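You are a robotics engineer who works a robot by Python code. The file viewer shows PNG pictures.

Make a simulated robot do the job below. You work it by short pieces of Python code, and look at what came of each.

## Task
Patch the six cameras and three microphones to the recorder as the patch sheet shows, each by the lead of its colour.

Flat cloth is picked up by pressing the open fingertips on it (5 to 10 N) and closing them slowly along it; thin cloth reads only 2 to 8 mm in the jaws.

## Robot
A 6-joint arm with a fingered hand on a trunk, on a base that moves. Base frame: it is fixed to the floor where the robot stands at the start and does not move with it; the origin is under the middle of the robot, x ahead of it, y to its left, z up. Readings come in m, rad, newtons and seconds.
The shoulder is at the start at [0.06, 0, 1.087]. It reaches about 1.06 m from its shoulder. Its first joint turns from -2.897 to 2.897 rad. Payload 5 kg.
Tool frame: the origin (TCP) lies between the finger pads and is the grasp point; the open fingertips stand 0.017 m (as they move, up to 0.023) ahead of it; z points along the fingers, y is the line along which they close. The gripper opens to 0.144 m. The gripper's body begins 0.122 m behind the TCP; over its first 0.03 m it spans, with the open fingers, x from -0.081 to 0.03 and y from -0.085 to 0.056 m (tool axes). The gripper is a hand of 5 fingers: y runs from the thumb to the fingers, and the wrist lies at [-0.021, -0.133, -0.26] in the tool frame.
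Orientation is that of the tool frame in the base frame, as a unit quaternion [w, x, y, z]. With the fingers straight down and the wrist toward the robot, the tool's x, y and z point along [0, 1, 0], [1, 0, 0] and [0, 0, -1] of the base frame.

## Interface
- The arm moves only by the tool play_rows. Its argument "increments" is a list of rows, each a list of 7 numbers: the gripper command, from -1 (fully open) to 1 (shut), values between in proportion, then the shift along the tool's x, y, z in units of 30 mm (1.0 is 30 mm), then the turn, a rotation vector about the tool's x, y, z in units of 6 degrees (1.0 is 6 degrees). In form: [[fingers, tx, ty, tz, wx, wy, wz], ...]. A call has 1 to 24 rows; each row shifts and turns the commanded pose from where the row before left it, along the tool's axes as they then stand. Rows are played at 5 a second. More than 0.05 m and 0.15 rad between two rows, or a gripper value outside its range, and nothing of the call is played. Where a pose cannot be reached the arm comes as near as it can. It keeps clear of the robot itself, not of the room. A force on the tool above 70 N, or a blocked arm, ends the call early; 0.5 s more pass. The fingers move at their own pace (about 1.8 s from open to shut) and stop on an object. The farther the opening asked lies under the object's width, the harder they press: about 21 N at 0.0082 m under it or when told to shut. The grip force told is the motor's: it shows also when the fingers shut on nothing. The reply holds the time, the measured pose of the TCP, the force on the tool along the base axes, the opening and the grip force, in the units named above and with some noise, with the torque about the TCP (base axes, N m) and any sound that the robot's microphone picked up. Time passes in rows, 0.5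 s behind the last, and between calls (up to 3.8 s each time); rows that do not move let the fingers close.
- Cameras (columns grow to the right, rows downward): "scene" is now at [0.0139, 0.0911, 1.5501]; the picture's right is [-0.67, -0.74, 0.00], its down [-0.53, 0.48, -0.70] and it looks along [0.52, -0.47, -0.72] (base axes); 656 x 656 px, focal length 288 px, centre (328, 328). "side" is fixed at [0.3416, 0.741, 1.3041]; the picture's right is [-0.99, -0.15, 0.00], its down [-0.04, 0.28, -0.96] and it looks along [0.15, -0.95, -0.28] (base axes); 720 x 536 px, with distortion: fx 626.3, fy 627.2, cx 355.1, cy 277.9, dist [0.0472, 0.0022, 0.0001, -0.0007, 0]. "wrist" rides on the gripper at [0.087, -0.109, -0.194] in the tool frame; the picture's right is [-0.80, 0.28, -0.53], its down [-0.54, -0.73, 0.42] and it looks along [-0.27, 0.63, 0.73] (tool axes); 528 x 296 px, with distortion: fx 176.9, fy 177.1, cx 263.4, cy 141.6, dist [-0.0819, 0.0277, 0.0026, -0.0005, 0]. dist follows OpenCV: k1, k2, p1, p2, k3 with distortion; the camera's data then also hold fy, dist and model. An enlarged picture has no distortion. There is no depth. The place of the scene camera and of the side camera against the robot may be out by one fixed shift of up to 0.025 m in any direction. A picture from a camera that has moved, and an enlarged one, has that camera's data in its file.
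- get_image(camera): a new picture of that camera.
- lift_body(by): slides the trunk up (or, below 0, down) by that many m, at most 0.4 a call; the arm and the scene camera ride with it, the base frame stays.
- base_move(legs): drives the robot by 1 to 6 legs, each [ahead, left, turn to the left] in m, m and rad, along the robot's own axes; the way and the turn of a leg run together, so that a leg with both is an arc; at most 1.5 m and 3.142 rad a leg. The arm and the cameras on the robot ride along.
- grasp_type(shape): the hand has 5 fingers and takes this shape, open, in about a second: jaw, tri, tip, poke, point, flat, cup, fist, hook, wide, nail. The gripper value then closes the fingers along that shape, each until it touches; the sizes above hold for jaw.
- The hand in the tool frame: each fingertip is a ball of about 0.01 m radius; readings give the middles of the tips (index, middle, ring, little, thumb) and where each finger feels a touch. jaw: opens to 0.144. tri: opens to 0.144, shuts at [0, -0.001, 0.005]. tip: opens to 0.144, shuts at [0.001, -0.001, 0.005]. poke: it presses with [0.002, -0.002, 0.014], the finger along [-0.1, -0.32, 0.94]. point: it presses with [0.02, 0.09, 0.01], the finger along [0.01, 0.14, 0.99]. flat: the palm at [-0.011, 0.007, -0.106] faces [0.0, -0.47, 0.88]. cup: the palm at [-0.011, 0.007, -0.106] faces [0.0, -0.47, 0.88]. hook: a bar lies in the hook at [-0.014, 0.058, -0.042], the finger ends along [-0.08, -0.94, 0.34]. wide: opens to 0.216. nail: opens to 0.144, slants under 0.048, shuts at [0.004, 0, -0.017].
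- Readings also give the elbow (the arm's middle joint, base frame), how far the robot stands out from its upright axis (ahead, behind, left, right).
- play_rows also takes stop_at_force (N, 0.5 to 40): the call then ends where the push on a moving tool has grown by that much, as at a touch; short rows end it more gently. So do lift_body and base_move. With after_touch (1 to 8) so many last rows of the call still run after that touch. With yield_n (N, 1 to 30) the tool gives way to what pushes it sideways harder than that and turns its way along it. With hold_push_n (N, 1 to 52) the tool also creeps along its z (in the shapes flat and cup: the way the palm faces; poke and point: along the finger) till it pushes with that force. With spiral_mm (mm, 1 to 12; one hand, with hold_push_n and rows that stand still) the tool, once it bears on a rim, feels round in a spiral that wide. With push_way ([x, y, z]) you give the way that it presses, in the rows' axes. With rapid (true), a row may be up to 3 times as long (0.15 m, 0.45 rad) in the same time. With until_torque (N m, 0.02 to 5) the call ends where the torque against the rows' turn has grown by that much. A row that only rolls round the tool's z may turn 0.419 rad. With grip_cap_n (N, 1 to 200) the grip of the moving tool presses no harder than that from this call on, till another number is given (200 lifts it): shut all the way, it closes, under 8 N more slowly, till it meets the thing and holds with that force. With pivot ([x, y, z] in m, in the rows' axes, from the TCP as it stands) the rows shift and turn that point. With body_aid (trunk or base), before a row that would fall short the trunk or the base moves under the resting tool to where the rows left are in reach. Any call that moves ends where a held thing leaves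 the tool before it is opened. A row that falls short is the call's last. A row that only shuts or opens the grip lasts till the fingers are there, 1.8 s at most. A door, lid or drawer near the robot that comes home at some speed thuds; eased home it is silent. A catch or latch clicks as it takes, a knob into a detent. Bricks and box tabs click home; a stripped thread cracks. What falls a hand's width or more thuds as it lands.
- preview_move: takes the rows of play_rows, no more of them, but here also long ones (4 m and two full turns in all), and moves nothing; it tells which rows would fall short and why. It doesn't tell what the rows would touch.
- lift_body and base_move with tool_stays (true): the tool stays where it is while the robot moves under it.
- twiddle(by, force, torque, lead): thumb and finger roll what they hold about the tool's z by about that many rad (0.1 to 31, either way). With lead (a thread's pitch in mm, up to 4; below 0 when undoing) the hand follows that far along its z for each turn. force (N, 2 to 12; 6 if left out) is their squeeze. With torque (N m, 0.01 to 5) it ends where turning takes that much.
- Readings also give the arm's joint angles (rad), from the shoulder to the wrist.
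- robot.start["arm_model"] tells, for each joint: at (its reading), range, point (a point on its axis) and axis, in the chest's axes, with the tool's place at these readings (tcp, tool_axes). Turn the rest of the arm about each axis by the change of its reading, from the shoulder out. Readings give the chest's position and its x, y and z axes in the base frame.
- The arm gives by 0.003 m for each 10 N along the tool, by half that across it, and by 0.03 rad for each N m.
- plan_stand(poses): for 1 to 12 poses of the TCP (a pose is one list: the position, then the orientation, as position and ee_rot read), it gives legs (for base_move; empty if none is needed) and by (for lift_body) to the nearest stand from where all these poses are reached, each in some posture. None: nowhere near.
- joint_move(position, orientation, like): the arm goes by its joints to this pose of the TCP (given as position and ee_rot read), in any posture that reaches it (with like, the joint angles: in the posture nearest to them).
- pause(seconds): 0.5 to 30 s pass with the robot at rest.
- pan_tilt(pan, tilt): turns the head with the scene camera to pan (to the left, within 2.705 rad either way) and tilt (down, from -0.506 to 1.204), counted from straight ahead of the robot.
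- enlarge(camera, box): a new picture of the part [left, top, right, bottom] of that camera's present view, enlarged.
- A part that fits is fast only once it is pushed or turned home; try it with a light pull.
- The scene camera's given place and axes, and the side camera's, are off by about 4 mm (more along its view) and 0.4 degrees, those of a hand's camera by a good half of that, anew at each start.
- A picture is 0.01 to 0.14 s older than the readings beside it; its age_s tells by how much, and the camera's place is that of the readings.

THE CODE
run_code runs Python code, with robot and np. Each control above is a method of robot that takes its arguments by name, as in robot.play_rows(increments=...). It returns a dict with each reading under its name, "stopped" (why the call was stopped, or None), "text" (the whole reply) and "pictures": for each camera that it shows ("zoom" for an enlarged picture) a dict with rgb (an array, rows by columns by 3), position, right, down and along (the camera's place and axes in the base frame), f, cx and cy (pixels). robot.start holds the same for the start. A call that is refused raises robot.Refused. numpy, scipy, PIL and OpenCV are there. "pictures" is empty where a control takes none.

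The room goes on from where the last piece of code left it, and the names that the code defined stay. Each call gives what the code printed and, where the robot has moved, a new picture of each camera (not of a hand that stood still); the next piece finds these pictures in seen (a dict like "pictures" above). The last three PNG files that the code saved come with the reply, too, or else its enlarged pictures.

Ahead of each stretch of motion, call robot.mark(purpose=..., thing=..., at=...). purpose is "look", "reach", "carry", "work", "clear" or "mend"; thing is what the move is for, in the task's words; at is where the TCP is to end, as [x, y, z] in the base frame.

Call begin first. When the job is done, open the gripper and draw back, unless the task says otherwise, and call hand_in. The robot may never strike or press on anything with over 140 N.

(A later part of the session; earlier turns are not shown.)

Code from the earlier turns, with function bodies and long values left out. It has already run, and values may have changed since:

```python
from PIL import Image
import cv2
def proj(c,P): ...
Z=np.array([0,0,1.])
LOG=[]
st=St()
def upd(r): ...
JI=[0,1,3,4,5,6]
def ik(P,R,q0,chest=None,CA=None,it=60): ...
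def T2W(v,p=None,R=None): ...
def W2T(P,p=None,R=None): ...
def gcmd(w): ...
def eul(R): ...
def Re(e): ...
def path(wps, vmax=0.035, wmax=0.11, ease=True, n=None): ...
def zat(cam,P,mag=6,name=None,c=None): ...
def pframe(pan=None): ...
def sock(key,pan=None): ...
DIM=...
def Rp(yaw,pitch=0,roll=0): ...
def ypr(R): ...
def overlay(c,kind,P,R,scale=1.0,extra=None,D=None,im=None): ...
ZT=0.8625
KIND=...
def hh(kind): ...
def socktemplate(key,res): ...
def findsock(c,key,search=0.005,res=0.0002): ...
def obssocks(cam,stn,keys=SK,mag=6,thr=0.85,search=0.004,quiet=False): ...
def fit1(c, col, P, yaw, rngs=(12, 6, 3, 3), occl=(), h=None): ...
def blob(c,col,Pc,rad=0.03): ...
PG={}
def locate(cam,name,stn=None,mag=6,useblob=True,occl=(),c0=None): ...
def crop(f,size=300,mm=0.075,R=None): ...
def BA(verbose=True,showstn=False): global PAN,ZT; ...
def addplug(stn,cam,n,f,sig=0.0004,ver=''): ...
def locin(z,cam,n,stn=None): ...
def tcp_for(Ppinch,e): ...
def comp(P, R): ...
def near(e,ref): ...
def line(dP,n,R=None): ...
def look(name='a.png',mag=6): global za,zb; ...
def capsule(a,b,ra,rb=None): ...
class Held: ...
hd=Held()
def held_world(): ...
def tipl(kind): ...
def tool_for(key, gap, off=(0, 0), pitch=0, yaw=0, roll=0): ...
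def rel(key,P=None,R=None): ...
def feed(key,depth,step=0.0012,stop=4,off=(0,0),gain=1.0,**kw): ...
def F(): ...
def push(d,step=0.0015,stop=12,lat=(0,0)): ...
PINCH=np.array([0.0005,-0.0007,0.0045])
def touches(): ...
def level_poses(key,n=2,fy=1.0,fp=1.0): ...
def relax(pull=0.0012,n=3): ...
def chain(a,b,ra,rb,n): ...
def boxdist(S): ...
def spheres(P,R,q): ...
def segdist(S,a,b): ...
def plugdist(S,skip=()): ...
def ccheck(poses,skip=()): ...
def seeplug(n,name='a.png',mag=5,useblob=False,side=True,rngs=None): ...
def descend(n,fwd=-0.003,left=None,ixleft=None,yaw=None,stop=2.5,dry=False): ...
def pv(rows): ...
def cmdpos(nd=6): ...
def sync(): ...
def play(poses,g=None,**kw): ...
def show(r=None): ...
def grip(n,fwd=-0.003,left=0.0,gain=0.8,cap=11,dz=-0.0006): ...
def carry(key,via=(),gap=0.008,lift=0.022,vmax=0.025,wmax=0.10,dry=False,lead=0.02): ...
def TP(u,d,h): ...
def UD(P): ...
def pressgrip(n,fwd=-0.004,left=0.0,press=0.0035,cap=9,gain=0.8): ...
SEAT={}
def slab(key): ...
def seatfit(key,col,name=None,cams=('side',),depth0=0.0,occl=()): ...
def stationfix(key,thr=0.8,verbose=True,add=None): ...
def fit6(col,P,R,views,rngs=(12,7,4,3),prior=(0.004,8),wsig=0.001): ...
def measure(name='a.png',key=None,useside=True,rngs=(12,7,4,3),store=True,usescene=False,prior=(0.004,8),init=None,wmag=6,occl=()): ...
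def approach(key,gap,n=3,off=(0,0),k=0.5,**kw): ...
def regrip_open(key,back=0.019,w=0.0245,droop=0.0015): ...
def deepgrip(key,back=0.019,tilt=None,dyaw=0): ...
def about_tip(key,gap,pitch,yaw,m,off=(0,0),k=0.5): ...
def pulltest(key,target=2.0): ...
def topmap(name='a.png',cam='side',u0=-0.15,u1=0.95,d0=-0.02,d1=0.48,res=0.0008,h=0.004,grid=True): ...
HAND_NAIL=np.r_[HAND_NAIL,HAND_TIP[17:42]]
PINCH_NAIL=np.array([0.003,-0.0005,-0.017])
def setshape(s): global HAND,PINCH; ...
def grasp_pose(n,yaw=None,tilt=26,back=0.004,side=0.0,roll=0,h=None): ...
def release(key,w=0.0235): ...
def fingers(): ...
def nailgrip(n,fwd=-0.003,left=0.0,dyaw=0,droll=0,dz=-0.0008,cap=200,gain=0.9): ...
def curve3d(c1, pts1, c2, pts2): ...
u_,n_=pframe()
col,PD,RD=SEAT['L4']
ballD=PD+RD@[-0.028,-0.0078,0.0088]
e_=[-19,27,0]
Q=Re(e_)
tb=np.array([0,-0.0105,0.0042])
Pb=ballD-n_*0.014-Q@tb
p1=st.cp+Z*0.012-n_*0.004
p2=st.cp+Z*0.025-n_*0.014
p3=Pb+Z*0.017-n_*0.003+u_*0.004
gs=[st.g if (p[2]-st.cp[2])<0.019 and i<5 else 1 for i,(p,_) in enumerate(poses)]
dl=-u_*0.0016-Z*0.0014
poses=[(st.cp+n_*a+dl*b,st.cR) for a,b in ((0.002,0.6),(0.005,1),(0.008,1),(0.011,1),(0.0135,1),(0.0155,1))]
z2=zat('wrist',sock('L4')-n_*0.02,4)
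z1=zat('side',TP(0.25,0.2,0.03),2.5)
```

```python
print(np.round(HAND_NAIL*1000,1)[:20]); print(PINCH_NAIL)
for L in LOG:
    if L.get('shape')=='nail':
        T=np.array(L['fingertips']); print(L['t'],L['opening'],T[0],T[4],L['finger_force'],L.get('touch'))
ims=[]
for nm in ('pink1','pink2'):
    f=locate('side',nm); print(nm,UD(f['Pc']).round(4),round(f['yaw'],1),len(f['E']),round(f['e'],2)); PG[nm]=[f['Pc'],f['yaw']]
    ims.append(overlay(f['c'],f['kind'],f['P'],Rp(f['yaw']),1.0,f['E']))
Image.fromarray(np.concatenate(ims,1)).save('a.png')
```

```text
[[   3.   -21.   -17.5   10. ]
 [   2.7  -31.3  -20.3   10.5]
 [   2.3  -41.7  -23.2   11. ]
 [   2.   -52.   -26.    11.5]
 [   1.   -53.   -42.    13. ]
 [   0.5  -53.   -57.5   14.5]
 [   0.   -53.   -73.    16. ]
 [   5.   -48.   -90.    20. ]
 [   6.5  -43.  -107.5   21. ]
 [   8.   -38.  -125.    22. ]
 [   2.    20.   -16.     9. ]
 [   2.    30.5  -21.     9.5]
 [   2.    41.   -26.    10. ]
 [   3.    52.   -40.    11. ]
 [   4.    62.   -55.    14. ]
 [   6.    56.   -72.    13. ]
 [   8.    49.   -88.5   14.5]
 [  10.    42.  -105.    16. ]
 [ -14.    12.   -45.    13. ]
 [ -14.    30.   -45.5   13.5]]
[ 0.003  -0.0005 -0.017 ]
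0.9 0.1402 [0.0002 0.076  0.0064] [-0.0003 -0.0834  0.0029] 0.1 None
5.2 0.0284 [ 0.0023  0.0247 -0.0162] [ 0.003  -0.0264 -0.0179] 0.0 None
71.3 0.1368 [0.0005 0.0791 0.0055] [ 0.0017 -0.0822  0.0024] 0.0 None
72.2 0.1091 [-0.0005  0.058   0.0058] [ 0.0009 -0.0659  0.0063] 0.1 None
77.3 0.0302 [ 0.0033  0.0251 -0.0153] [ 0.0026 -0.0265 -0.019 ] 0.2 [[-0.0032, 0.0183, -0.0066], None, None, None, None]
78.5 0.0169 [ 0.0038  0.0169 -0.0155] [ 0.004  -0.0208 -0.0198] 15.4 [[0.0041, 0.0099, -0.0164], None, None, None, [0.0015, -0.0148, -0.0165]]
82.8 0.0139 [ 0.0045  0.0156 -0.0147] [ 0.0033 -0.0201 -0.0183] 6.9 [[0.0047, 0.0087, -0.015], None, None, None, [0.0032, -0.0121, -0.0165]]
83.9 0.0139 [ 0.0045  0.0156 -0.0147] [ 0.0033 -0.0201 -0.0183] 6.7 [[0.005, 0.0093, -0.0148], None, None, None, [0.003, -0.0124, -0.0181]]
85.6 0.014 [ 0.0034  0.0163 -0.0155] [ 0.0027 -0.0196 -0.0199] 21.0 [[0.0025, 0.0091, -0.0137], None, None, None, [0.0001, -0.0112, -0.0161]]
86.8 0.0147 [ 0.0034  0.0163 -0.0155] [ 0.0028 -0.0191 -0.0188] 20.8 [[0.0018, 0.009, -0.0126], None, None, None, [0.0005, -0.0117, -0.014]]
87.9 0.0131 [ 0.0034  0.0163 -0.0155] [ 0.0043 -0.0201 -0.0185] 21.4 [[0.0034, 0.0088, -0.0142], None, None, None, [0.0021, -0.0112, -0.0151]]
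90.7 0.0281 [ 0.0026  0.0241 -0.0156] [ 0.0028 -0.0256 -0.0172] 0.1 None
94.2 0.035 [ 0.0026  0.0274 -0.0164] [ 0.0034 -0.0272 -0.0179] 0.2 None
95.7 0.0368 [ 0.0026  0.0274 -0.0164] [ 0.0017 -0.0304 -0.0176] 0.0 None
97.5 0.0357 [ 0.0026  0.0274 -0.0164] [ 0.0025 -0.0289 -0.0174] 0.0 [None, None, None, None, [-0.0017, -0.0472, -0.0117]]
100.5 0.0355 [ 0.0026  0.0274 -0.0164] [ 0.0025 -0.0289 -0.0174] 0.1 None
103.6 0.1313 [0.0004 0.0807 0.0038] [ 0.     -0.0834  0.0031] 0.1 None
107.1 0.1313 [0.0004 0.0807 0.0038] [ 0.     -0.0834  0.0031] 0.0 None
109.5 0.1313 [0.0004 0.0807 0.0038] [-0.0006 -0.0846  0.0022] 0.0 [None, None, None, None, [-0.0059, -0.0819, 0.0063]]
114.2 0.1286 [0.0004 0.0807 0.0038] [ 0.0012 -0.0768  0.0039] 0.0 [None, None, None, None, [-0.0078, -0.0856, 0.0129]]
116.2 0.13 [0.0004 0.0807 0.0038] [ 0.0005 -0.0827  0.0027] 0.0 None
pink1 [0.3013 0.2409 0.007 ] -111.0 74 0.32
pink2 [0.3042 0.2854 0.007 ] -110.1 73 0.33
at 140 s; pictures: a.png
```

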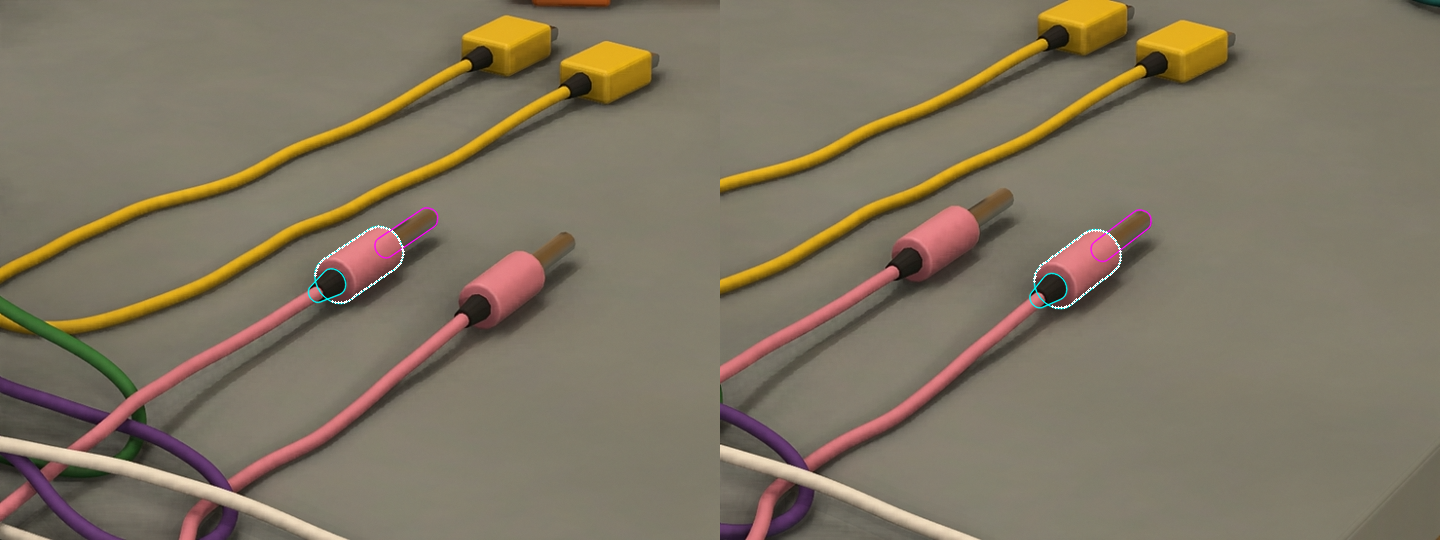

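```python
def nailpose(n,dyaw=0,tilt=27,back=0.006,roll=-1,h=0.016,side=0.0):
    Pc,y0=PG[n]; e=[y0+dyaw,tilt,roll]; R=Re(e); pin=Pc+Rp(y0)@[-back,side,0]; pin[2]=ZT+h
    return pin-R@PINCH_NAIL,e
def partner_clear(P,e,n2,extra=0.003):
    R=Re(e); H=HAND_NAIL.copy(); H[:4,1]-=extra; H[10:13,1]+=extra; S=np.c_[P+H[:,:3]@R.T,H[:,3]]; Pc,y=PG[n2]; Rq_=Rp(y); X=(S[:,:3]-Pc)@Rq_
    if KIND[n2[:-1]]=='jack':
        a=np.abs(X[:,0])-0.015; b=np.hypot(X[:,1],X[:,2])-0.007; d=np.hypot(np.maximum(a,0),np.maximum(b,0))+np.minimum(np.maximum(a,b),0)-S[:,3]
    else:
        e_=np.abs(X)-[0.014,0.010,0.006]; d=np.linalg.norm(np.maximum(e_,0),axis=1)+np.minimum(e_.max(1),0)-S[:,3]
    return d.min(),int(d.argmin())
for dy in (0,-8,-12,-16):
    P,e=nailpose('pink1',dy,h=0.012,back=0.007); q,err=ik(P,Re(e),st.q)
    print(dy,np.round(partner_clear(P,e,'pink2'),4),np.round(partner_clear(P,e,'pink2',-0.003),4),q.round(2),round(err,4))
print(JI); print([ (j['range']) for j in robot.start['arm_model']['joints']] if 'joints' in robot.start['arm_model'] else robot.start['arm_model'])
```

```text
0 [-0.0035 12.    ] [-0.0022 12.    ] [ 0.29  0.81  0.    1.43 -0.98  2.    2.82] 0.0001
-8 [-0.0011 11.    ] [ 0.0007 12.    ] [ 0.33  0.85  0.    1.36 -0.95  2.08  2.85] 0.0
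-12 [ 0.0006 11.    ] [ 0.0028 12.    ] [ 0.34  0.87  0.    1.33 -0.94  2.12  2.87] 0.0
-16 [ 0.0026 11.    ] [ 0.0051 12.    ] [ 0.36  0.89  0.    1.3  -0.92  2.15  2.89] 0.0
[0, 1, 3, 4, 5, 6]
{'at': [-0.96552, -0.24033, 0.0, 1.76418, -0.98122, 1.49802, 0.60493], 'range': [[-2.86234, 2.86234], [-1.46608, 2.05949], [0.0, 0.0], [0.03491, 2.56563], [-2.86234, 2.86234], [-2.86234, 2.86234], [-3.00197, 3.00197]], 'point': [[0.0599, -0.0009, -0.1714], [0.0598, -0.0011, 0.0003], [0.0454, -0.022, 0.1033], [0.0335, -0.0394, 0.3531], [0.1071, 0.0669, 0.3985], [0.2656, 0.296, 0.4119], [0.3077, 0.2961, 0.3559]], 'axis': [[0.0002, 0.001, -1.0], [-0.8224, 0.5689, 0.0004], [0.0, 0.0, 0.0], [-0.8224, 0.5689, 0.0004], [0.5683, 0.8214, 0.0479], [-0.0924, 0.7133, -0.6947], [0.6018, 0.0013, -0.7987]], 'slides': [False, False, False, False, False, False, False], 'tcp': [0.3989, 0.3177, 0.1517], 'tool_axes': [[-0.0001, 1.0, 0.0015], [1.0, 0.0001, -0.0001], [-0.0001, 0.0015, -1.0]]}
at 140 s; pictures: none, as the robot has not moved
```

```python
def shape(s):
    upd(robot.grasp_type(shape=s)); st.g=-1; setshape(s)
e0=eul(st.cR)
pc=TP(0.275,0.125,0.115)
robot.mark(purpose='clear',thing='purple plug in input D',at=list(pc))
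poses=path([(st.cp-n_*0.008+Z*0.003,e0),(st.cp-n_*0.014+Z*0.02+u_*0.006,e0),(TP(0.24,0.075,0.108),[-24,27,0]),(pc,[-45,27,0])],vmax=0.025)
ccheck(poses); r=play(poses,gcmd(0.03)); show()
shape('nail')
P,e=nailpose('pink1',-13,h=0.017,back=0.007)
robot.mark(purpose='reach',thing='pink lead, first plug',at=list(P))
poses=path([(P+Z*0.075+n_*0.02,[e[0]+15,27,-1]),(P+Z*0.035,e),(P,e)],vmax=0.012,wmax=0.10)
ccheck(poses); r=play(poses,gcmd(0.026)); show()
seeplug('pink1')
```

```text
rows 9, box 29 mm (row 0, ball 43), plugs 1 mm (row 0, ball 0), table 52, joint step 0.09, ik err 0.0001, q [ 0.15  0.43  0.    1.73 -1.26  1.45  2.35]
t 142.0 p [ 0.6026 -0.2749  0.9748] eul [-44.9  27.1   0.1] | off cmd (in,right,up) 0.2 -0.2 0.1 | F back -0.5 right 0.2 up 0.1 | open 0.0281 grip 0.0
  tips [0.0, 0.0248, 0.0057] [-0.0001, -0.027, 0.0041] touch None q [ 0.155  0.424  1.737 -1.255  1.44   2.353]
rows 20, box 27 mm (row 19, ball 58), plugs 67 mm (row 19, ball 43), table 7, joint step 0.09, ik err 0.0000, q [ 0.35  0.87  0.    1.32 -0.94  2.14  2.86]
t 147.4 p [ 0.4835 -0.258   0.8596] eul [-123.8   27.3   -1.2] | off cmd (in,right,up) -0.3 -1.4 -0.6 | F back -0.5 right 0.7 up -0.3 | open 0.027 grip 0.0
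  tips [0.0045, 0.0228, -0.0154] [0.0029, -0.0255, -0.0176] touch None q [ 0.347  0.869  1.316 -0.948  2.145  2.861]
pink1 moved [-0.5  1.   0. ] yaw -112.0 pts 71 err 0.15
   index ball from plug middle (fwd,left,over table) [-10.7 -22.8  16.1]
   thumb ball from plug middle (fwd,left,over table) [-2.7 24.9 16.4]
at 147 s; pictures: scene, wrist, side, a.png
```

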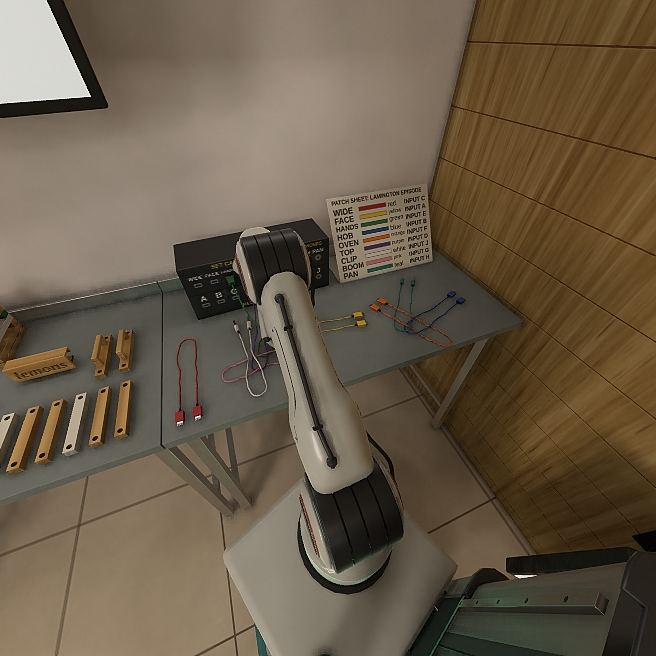

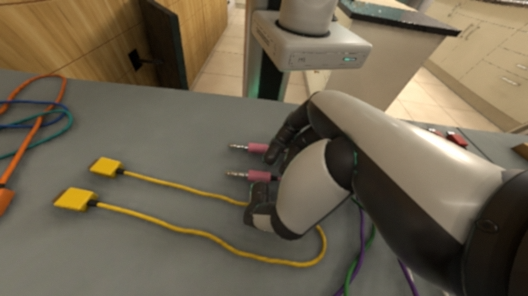

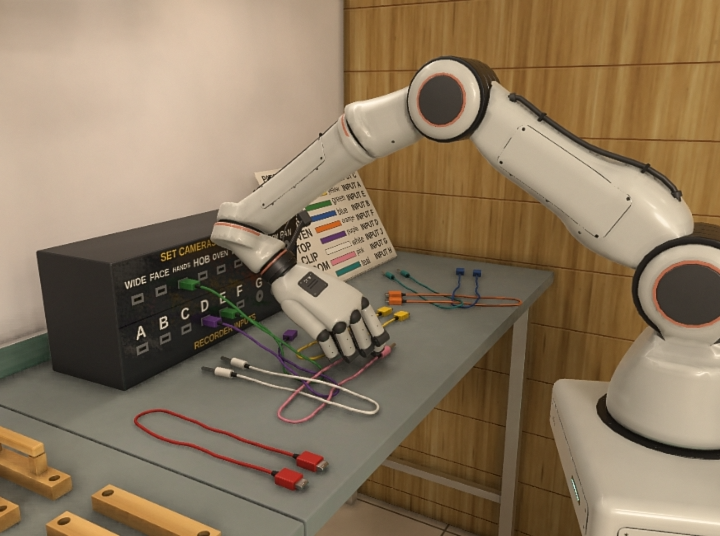

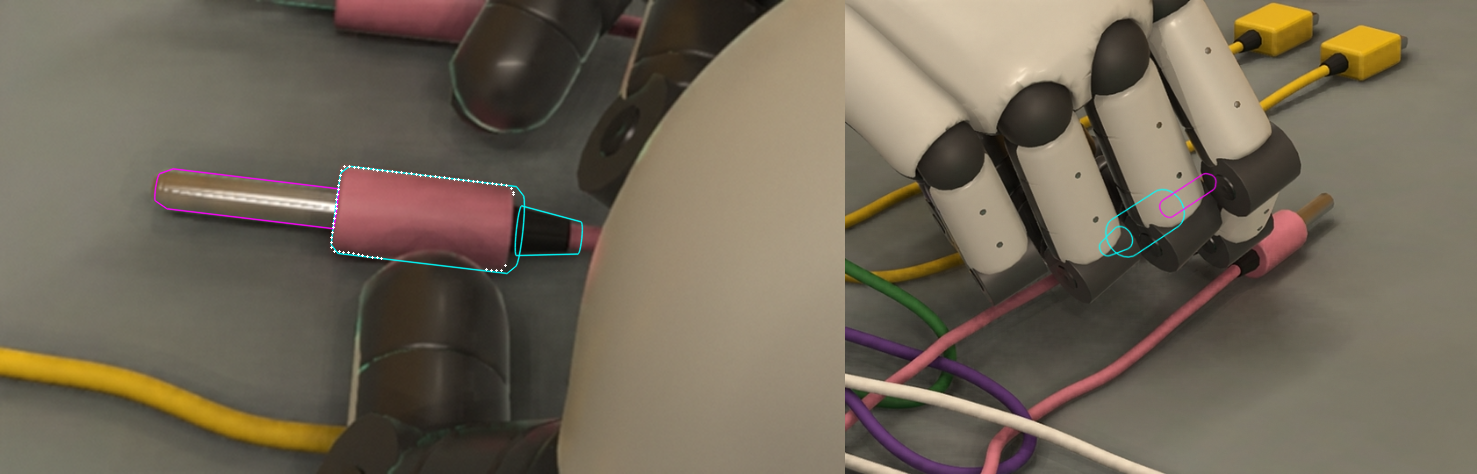

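```python
ims=[seatfit(k,c) for k,c in (('L4','purple'),('L5','green'),('U3','green'))]
Image.fromarray(np.concatenate(ims,1)).save('c.png')
def touchgrip(n,fwd=-0.006,left=0.0,cap=15,stop=2.5,hmin=0.008,dz=-0.0005,gain=0.9):
    Pc,y=PG[n]; R=Rp(y); Wi=T2W(st.r['fingertips'][0]); Wt=T2W(st.r['fingertips'][4]); bi=R.T@(Wi-Pc); bt=R.T@(Wt-Pc)
    d=gain*R@[fwd-(bi[0]+bt[0])/2,left-(bi[1]+bt[1])/2,0]; h=min(Wi[2],Wt[2])-ZT
    drops=[x for x in np.arange(h-0.0125,0.0005,-0.004)][::-1]+list(h-np.arange(0.011,hmin-0.0001,-0.001))
    poses=[(st.cp+d*min(1,(i+1)/2 if np.linalg.norm(d)>0.002 else 1)-Z*x,st.cR) for i,x in enumerate(drops)]
    r=play(poses,stop_at_force=stop); show()
    print('ball heights',(T2W(st.r['fingertips'][0])[2]-ZT).round(4),(T2W(st.r['fingertips'][4])[2]-ZT).round(4))
    return r
r=touchgrip('pink1',fwd=-0.006,left=0.001)
seeplug('pink1')
```

```text
L4 purple gap to panel 0.3 mm, right 0.0 up 0.0, yaw -1.2 pitch -0.3 roll -0.8 [91]
L5 green gap to panel 0.1 mm, right -0.0 up -0.1, yaw -0.1 pitch 0.1 roll 1.8 [74]
U3 green gap to panel 0.4 mm, right 0.0 up -0.0, yaw -0.6 pitch 1.4 roll -0.9 [97]
STOPPED: stopped in row 3: the force on the tool changed by as much as was asked; the commanded pose now lies on the ro
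t 148.6 p [ 0.4832 -0.26    0.8576] eul [-123.7   27.2   -1.2] | off cmd (in,right,up) 1.2 0.4 1.2 | F back -0.6 right -0.5 up 2.0 | open 0.0256 grip 0.0
  tips [0.0035, 0.0225, -0.0156] [0.0029, -0.0255, -0.0176] touch [[0.0054, 0.0385, -0.0105], None, None, None, None] q [ 0.351  0.871  1.321 -0.942  2.136  2.862]
ball heights 0.0138 0.0144
pink1 moved [ 0.8 -0.7  0. ] yaw -111.8 pts 71 err 0.12
   index ball from plug middle (fwd,left,over table) [ -9.9 -22.8  13.8]
   thumb ball from plug middle (fwd,left,over table) [-1.  24.4 14.4]
at 149 s; pictures: scene, wrist, side, c.png, a.png
```

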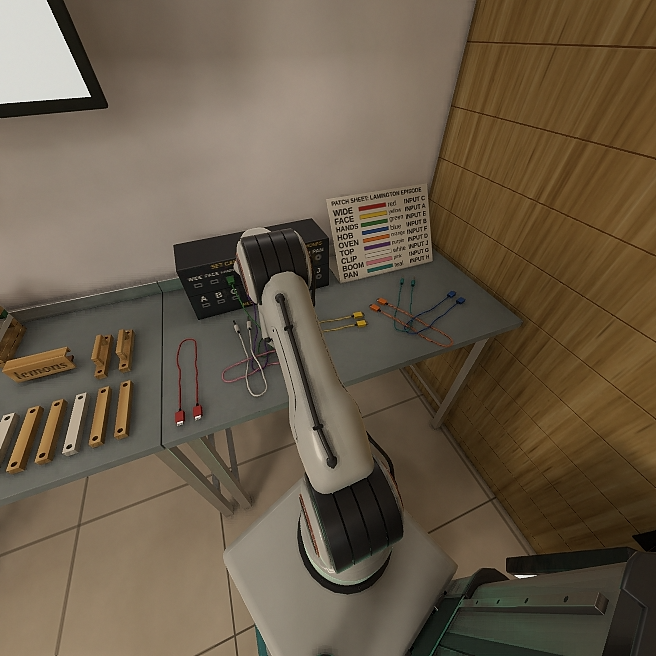

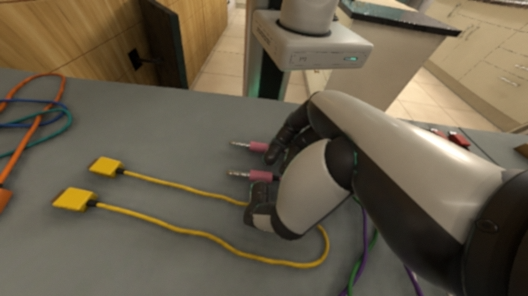

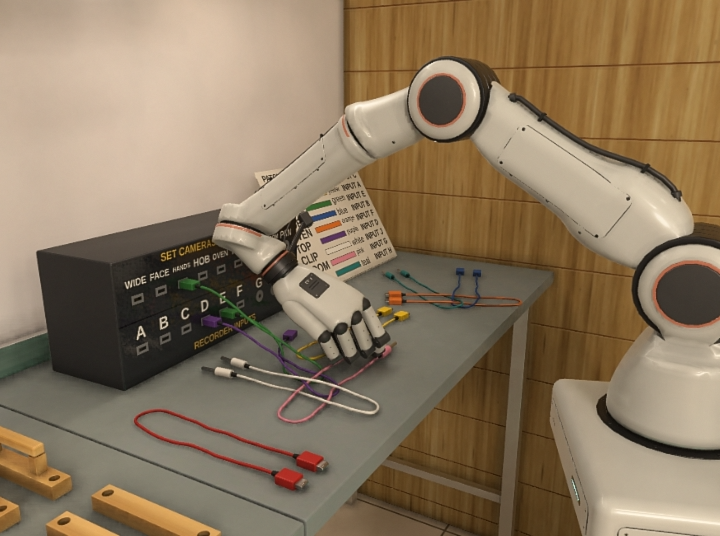

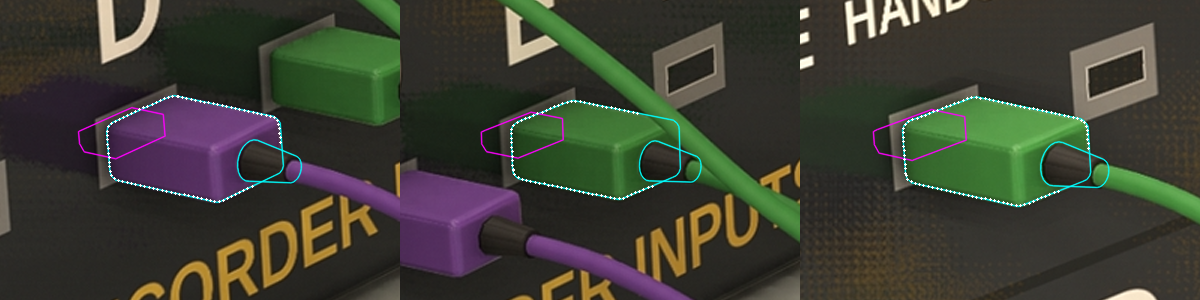

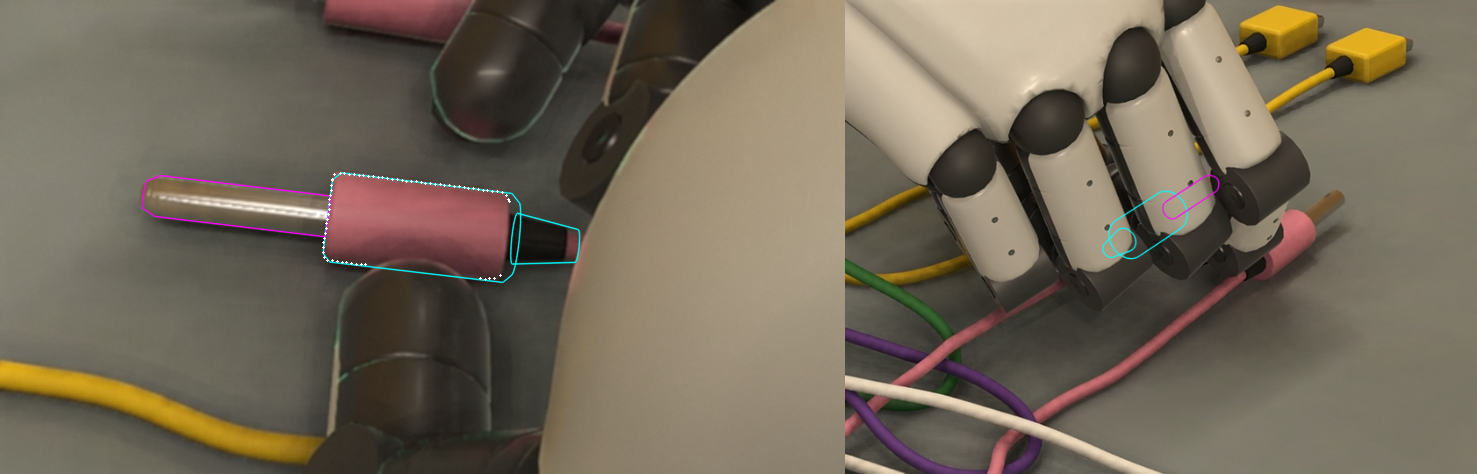

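```python
Pc,y=PG['pink1']; R=Rp(y)
d=R@[-0.0015,0.0055,0]
poses=[(st.cp+d*0.8+Z*0.001,st.cR),(st.cp+d-Z*0.0005,st.cR)]+[(st.cp+d-Z*x,st.cR) for x in (0.0015,0.0025,0.0035)]
r=play(poses,gcmd(0.0215),stop_at_force=3); show()
print('ball heights',(T2W(st.r['fingertips'][0])[2]-ZT).round(4),(T2W(st.r['fingertips'][4])[2]-ZT).round(4))
seeplug('pink1')
```

```text
STOPPED: stopped in row 5: the force on the tool changed by as much as was asked; the commanded pose now lies on the ro
t 150.2 p [ 0.4882 -0.261   0.8558] eul [-123.9   27.2   -1. ] | off cmd (in,right,up) 0.5 0.8 0.3 | F back 1.1 right -0.6 up 1.2 | open 0.022 grip 0.0
  tips [0.0041, 0.0204, -0.0154] [0.0034, -0.0222, -0.0176] touch None q [ 0.349  0.888  1.295 -0.949  2.147  2.855]
ball heights 0.012 0.013
pink1 moved [ 2.3 -0.2  0. ] yaw -113.5 pts 76 err 0.2
   index ball from plug middle (fwd,left,over table) [ -8.6 -18.4  12. ]
   thumb ball from plug middle (fwd,left,over table) [-2.2 23.8 13. ]
at 150 s; pictures: scene, wrist, side, a.png
```

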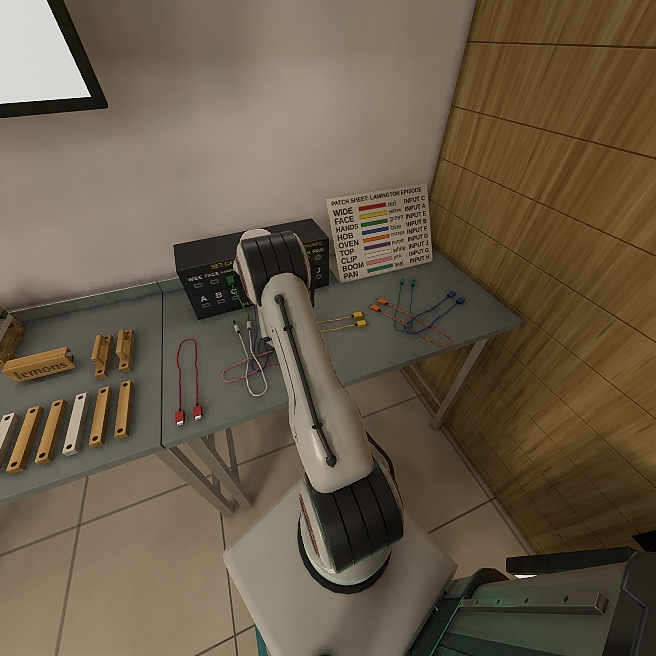

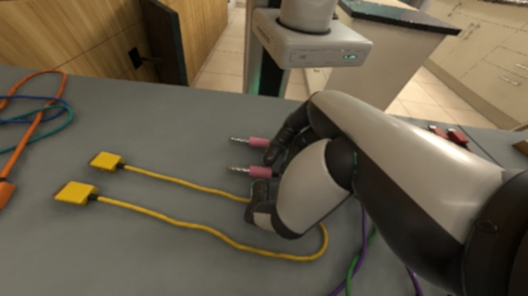

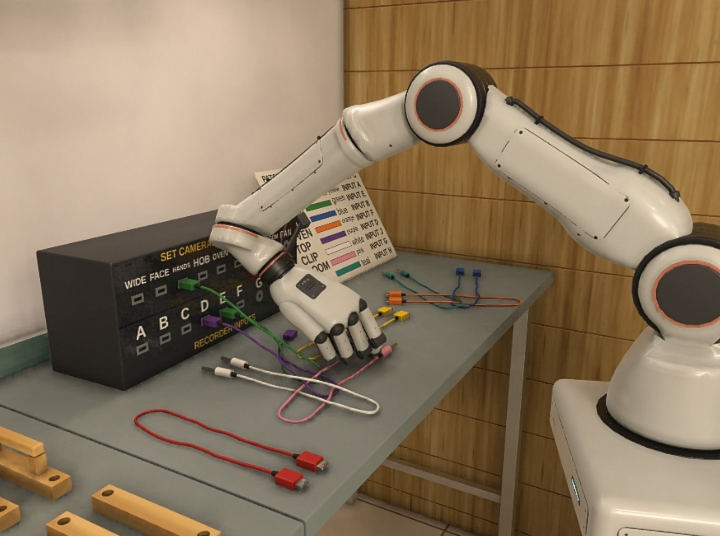

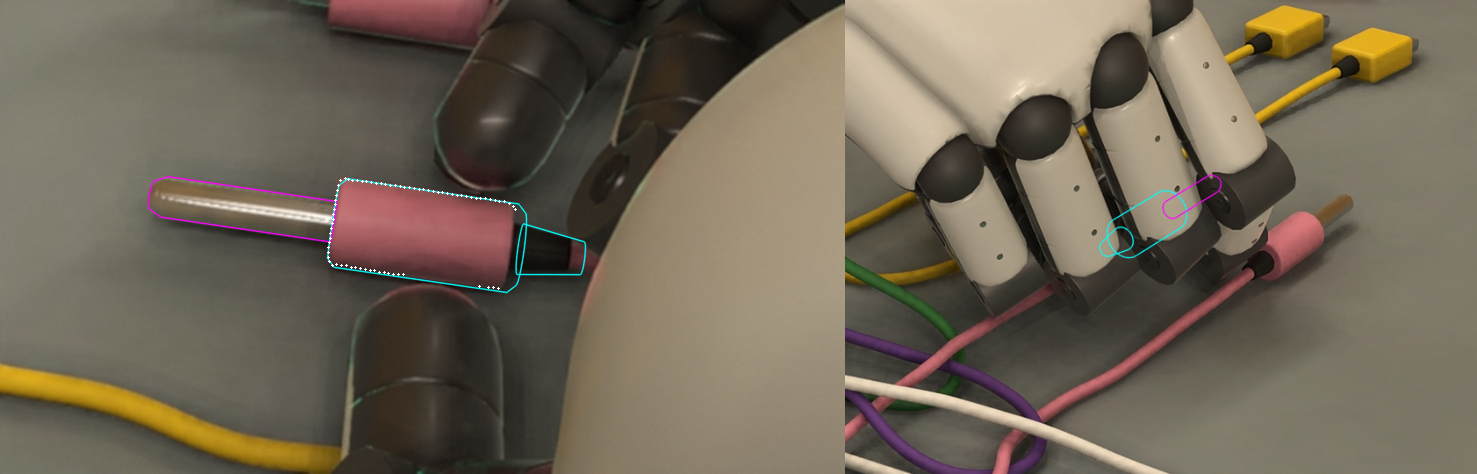

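```python
e=eul(st.cR); Q=Re(e+[1.5,-2,-1.2]); pin=st.cp+st.cR@PINCH-Z*0.002+Rp(PG['pink1'][1])@[-0.0008,0,0]
pose=(pin-Q@PINCH,Q)
r=play([pose,pose],st.g); show()
print('ball heights',(T2W(st.r['fingertips'][0])[2]-ZT).round(4),(T2W(st.r['fingertips'][4])[2]-ZT).round(4))
r=play([pose,pose],1,grip_cap_n=15); show()
Pc,y=PG['pink1']; R=Rp(y); hd.col='pink'; P=Pc+R@[0.015,0.002,0]; hd.p=W2T(P); hd.R=st.R.T@R
seeplug('pink1'); Pc,y=PG['pink1']; R=Rp(y); P=Pc+R@[0.015,0,0]; hd.p=W2T(P); hd.R=st.R.T@R; touches()
```

```text
t 151.0 p [ 0.4883 -0.2589  0.8557] eul [-122.8   24.8   -2. ] | off cmd (in,right,up) -0.0 0.2 2.4 | F back -1.3 right 2.9 up 6.5 | open 0.0222 grip 0.0
  tips [0.0041, 0.0204, -0.0154] [0.0041, -0.022, -0.0179] touch [None, None, None, None, [-0.002, -0.026, -0.0077]] q [ 0.356  0.883  1.297 -0.932  2.145  2.815]
ball heights 0.0124 0.0133
t 152.8 p [ 0.4894 -0.2598  0.8542] eul [-122.6   24.9   -2. ] | off cmd (in,right,up) 1.3 0.7 0.9 | F back -0.9 right 0.4 up 4.7 | open 0.0069 grip 14.9
  tips [0.0052, 0.0113, -0.0178] [0.0041, -0.0167, -0.0184] touch [[0.004, 0.004, -0.0147], None, None, None, [0.0034, -0.0107, -0.0135]] q [ 0.356  0.885  1.295 -0.934  2.147  2.812]
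pink1 moved [ 1.9 -0.2  0. ] yaw -121.1 pts 46 err 0.25
   index ball from plug middle (fwd,left,over table) [ -5.6 -11.4  13.2]
   thumb ball from plug middle (fwd,left,over table) [-5.7 16.7 12.4]
 finger 0 in plug frame: touch [-20.1  -4.2   2.7] ball [-20.6 -11.4   6.2]
 finger 4 in plug frame: touch [-19.5  10.4   0.8] ball [-20.7  16.7   5.4]
at 153 s; pictures: scene, wrist, side, a.png
```

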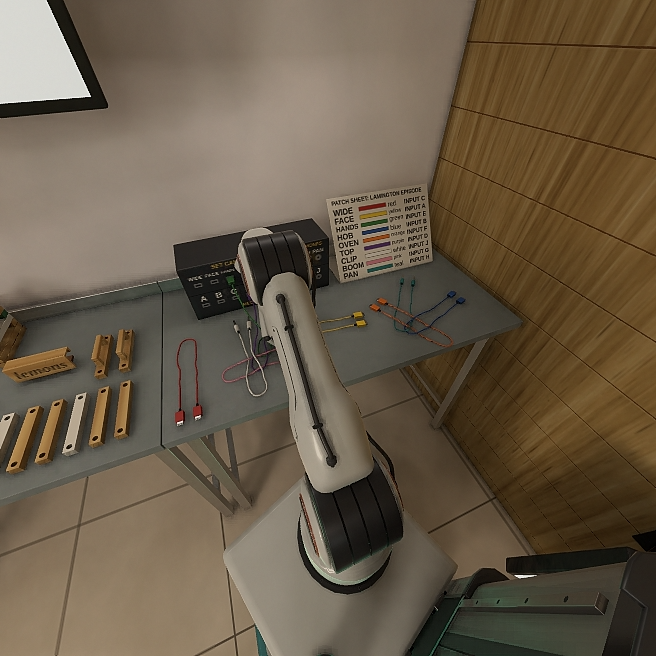

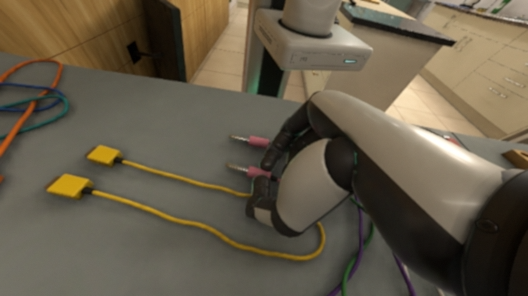

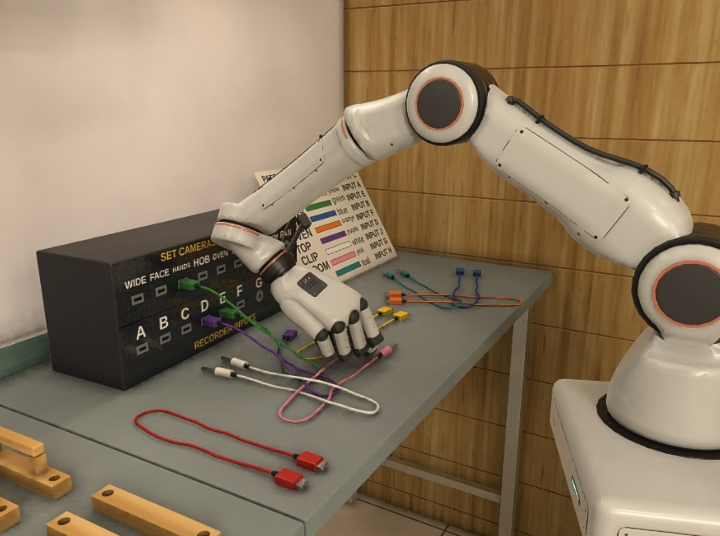

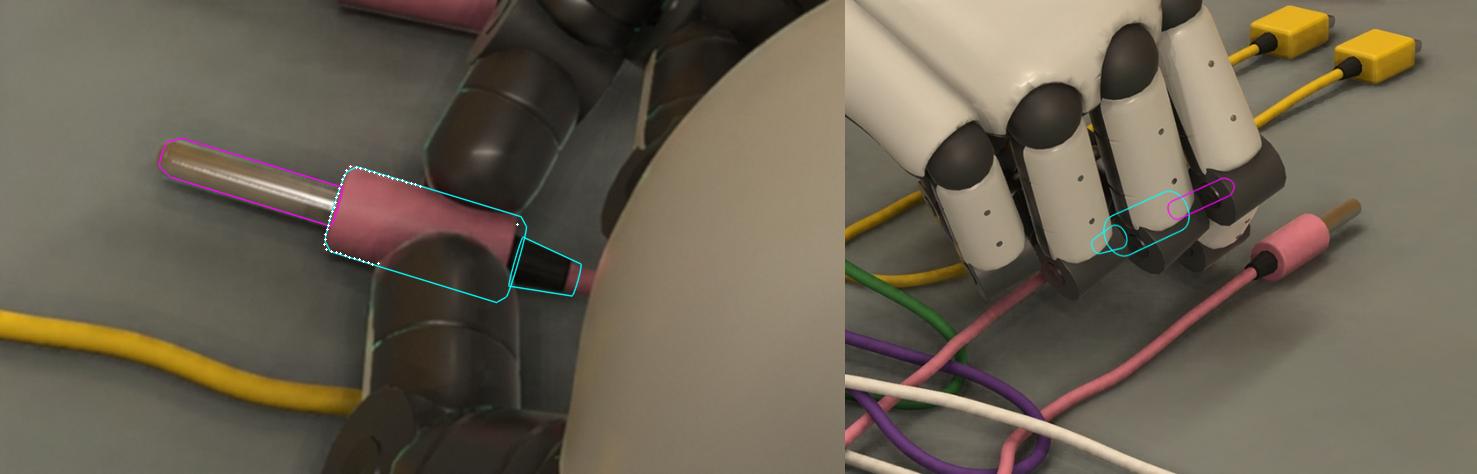

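```python
robot.mark(purpose='carry',thing='pink lead, first plug to input G',at=list(tool_for('L7',0.012)[0]))
r=play([(st.cp+Z*x,st.cR) for x in (0.004,0.010,0.018)]); show()
measure('a.png',useside=False); touches()
```

```text
t 153.8 p [ 0.4882 -0.2578  0.8711] eul [-122.6   24.8   -2.3] | off cmd (in,right,up) -0.5 -0.8 -0.2 | F back -0.2 right -0.8 up -0.2 | open 0.0055 grip 6.5
  tips [0.0048, 0.0108, -0.016] [0.0041, -0.0167, -0.0184] touch [[0.0032, 0.0039, -0.0146], None, None, None, [0.005, -0.0094, -0.0136]] q [ 0.356  0.857  1.299 -0.958  2.187  2.782]
plug in tool [22.4 -2.3 -0.8] ypr in grip [6.  4.7 1.5] pts [58] err mm 0.02 wrist shift [0.  0.1 0.1]
 finger 0 in plug frame: touch [-23.5  -3.6   5.6] ball [-23.3 -10.5   7.8]
 finger 4 in plug frame: touch [-20.1   9.4   4.9] ball [-22.   17.1   8.8]
at 154 s; pictures: scene, wrist, side, a.png
```

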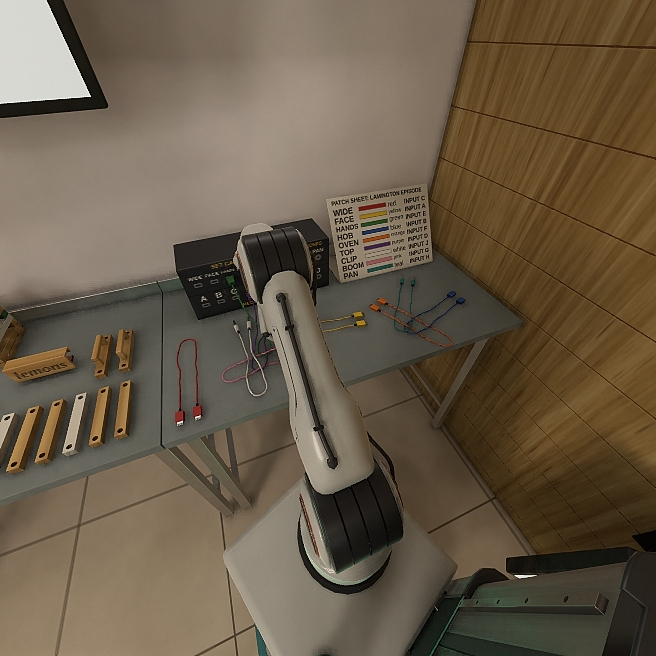

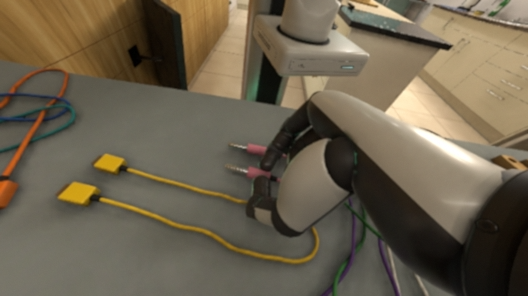

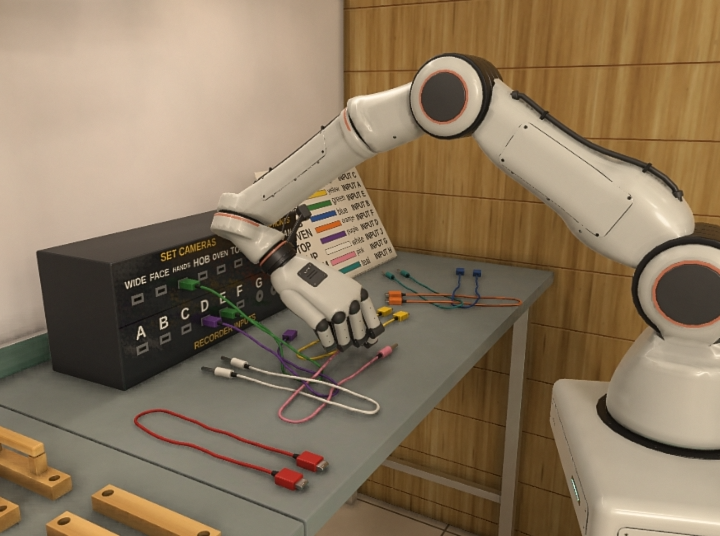

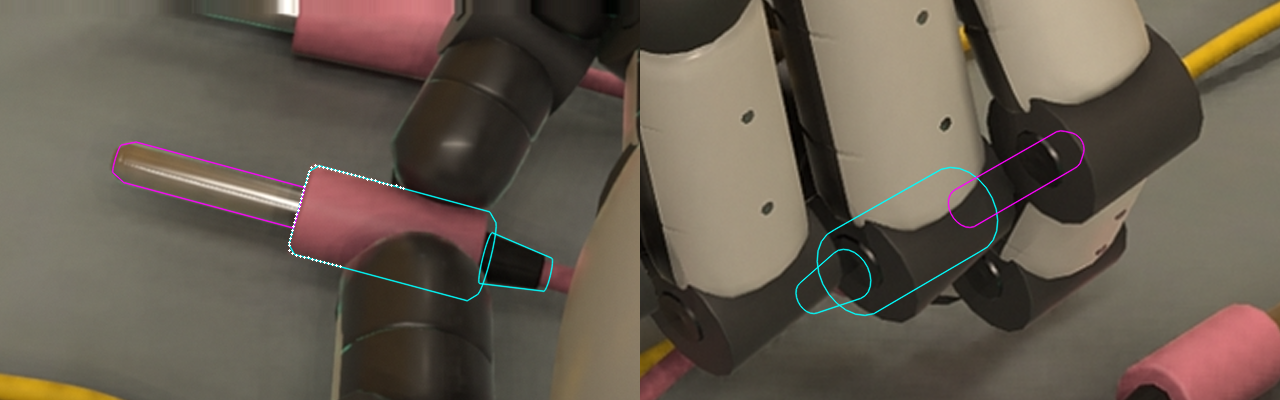

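```python
def carry2(key,via=(),gap=0.012,lift=0.015,vmax=0.02,wmax=0.11,dry=False,lead=0.02,roll=0,**kw):
    Pt,Rt=tool_for(key,gap,roll=roll); u,n=pframe(); e0=eul(st.cR); et=eul(Rt)
    wps=([(st.cp+Z*lift,e0)] if lift else [])+[(np.array(p),e) for p,e in via]+[(Pt-n*lead,et),(Pt,et)]
    poses=path(wps,vmax,wmax); ccheck(poses); print('end',UD(Pt).round(3),et.round(1))
    if dry: return poses
    r=play(poses,**kw); show(); return r
hd.R=st.R.T@Rp(-118,1,0)
r=carry2('L7',via=[(TP(0.325,0.18,0.045),[-75,26,0])],lift=0.008,gap=0.012)
measure('a.png',key='L7'); touches()
```

```text
rows 20, box 29 mm (row 0, ball 59), plugs 48 mm (row 19, ball 3), table 26, joint step 0.09, ik err 0.0001, q [ 0.34  0.54  0.    1.73 -1.28  0.97  2.25]
end [0.34  0.061 0.045] [-24.4  23.7  -0.2]
t 158.3 p [ 0.6407 -0.3583  0.9059] eul [-24.5  23.7  -0.3] | off cmd (in,right,up) -0.3 0.7 0.9 | F back 0.1 right -0.4 up -0.1 | open 0.0047 grip 6.9
  tips [0.0048, 0.0108, -0.016] [0.0041, -0.0167, -0.0184] touch [[0.0042, 0.0033, -0.0142], None, None, None, [0.0046, -0.0083, -0.0145]] q [ 0.337  0.541  1.73  -1.279  0.976  2.25 ]
station fix [ 0.3  0.3 -0.1  0.5  0.9  1.4] ['L6', 'L7', 'L8', 'L9', 'U5', 'U6', 'U7', 'U8', 'U9'] [('L5', 87)]
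plug in tool [22.  -4.4 -3.5] ypr in grip [3.3 6.6 2.1] pts [60, 18] err mm 0.08 wrist shift [0.4 0.1 0. ]
tip vs L7: right -0.3 up 4.9 gap 13.7 mm | yaw -2.3 pitch 3.3 roll 2.0
 finger 0 in plug frame: touch [-20.8  -6.4   4.1] ball [-21.3 -13.8   6.3]
 finger 4 in plug frame: touch [-19.9   5.2   4. ] ball [-21.2  13.8   7.1]
at 159 s; pictures: scene, wrist, side, a.png
```

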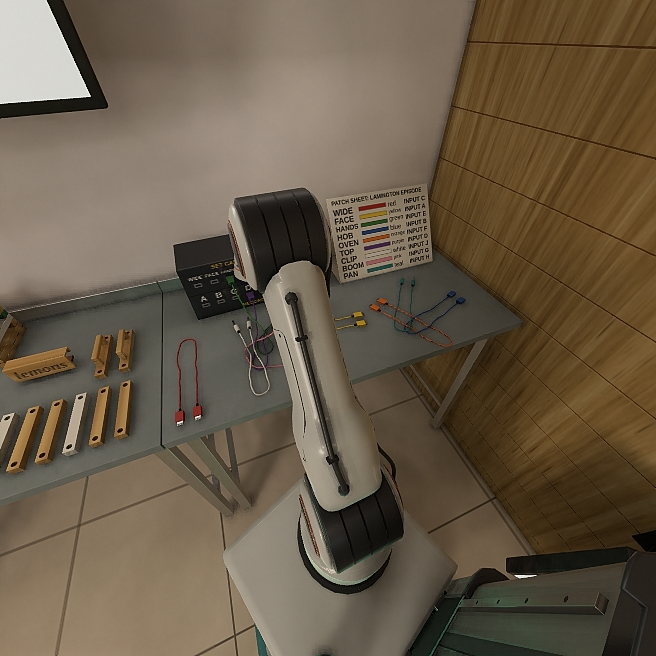

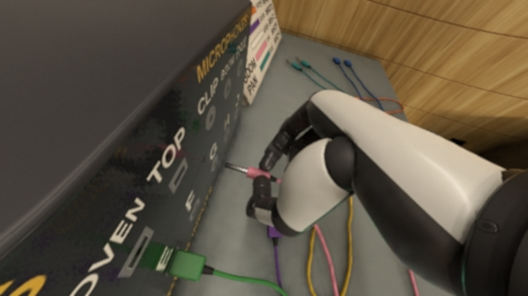

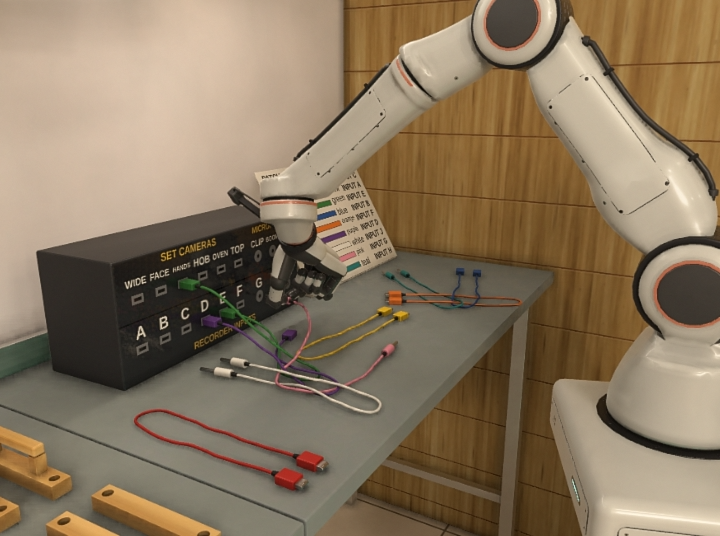

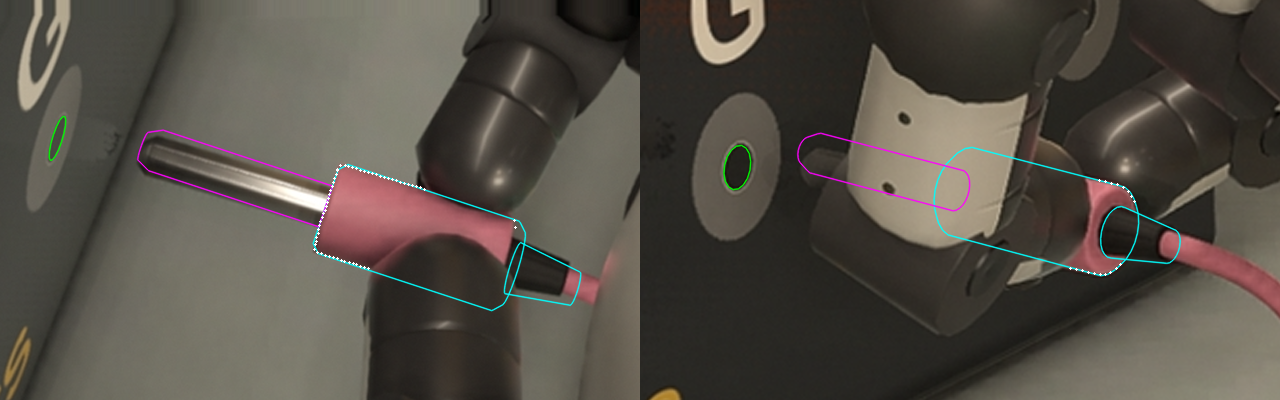

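```python
print(DIM)
P,R,cw,cs=hd.last
tip=P+R@[0.029,0,0]; uv=proj(cs,tip)
im=cv2.getRectSubPix(cs['rgb'],(160,110),(float(uv[0]),float(uv[1]))); im=np.clip((im.astype(float)-20)*2.5,0,255).astype(np.uint8)
Image.fromarray(cv2.resize(im,None,fx=6,fy=6,interpolation=cv2.INTER_CUBIC)).save('a.png'); print(uv,cs['f'])
```

```text
{'L': 0.028, 'W': 0.02, 'H': 0.012, 'r': 0.002, 'tL': 0.01, 'tW': 0.0139, 'tH': 0.0045, 'bL': 0.01, 'br0': 0.004, 'br1': 0.0026, 'jL': 0.03, 'jR': 0.007, 'pL': 0.029, 'pR': 0.0032}
[270.1956 203.3814] 3770.1
at 159 s; pictures: a.png
```

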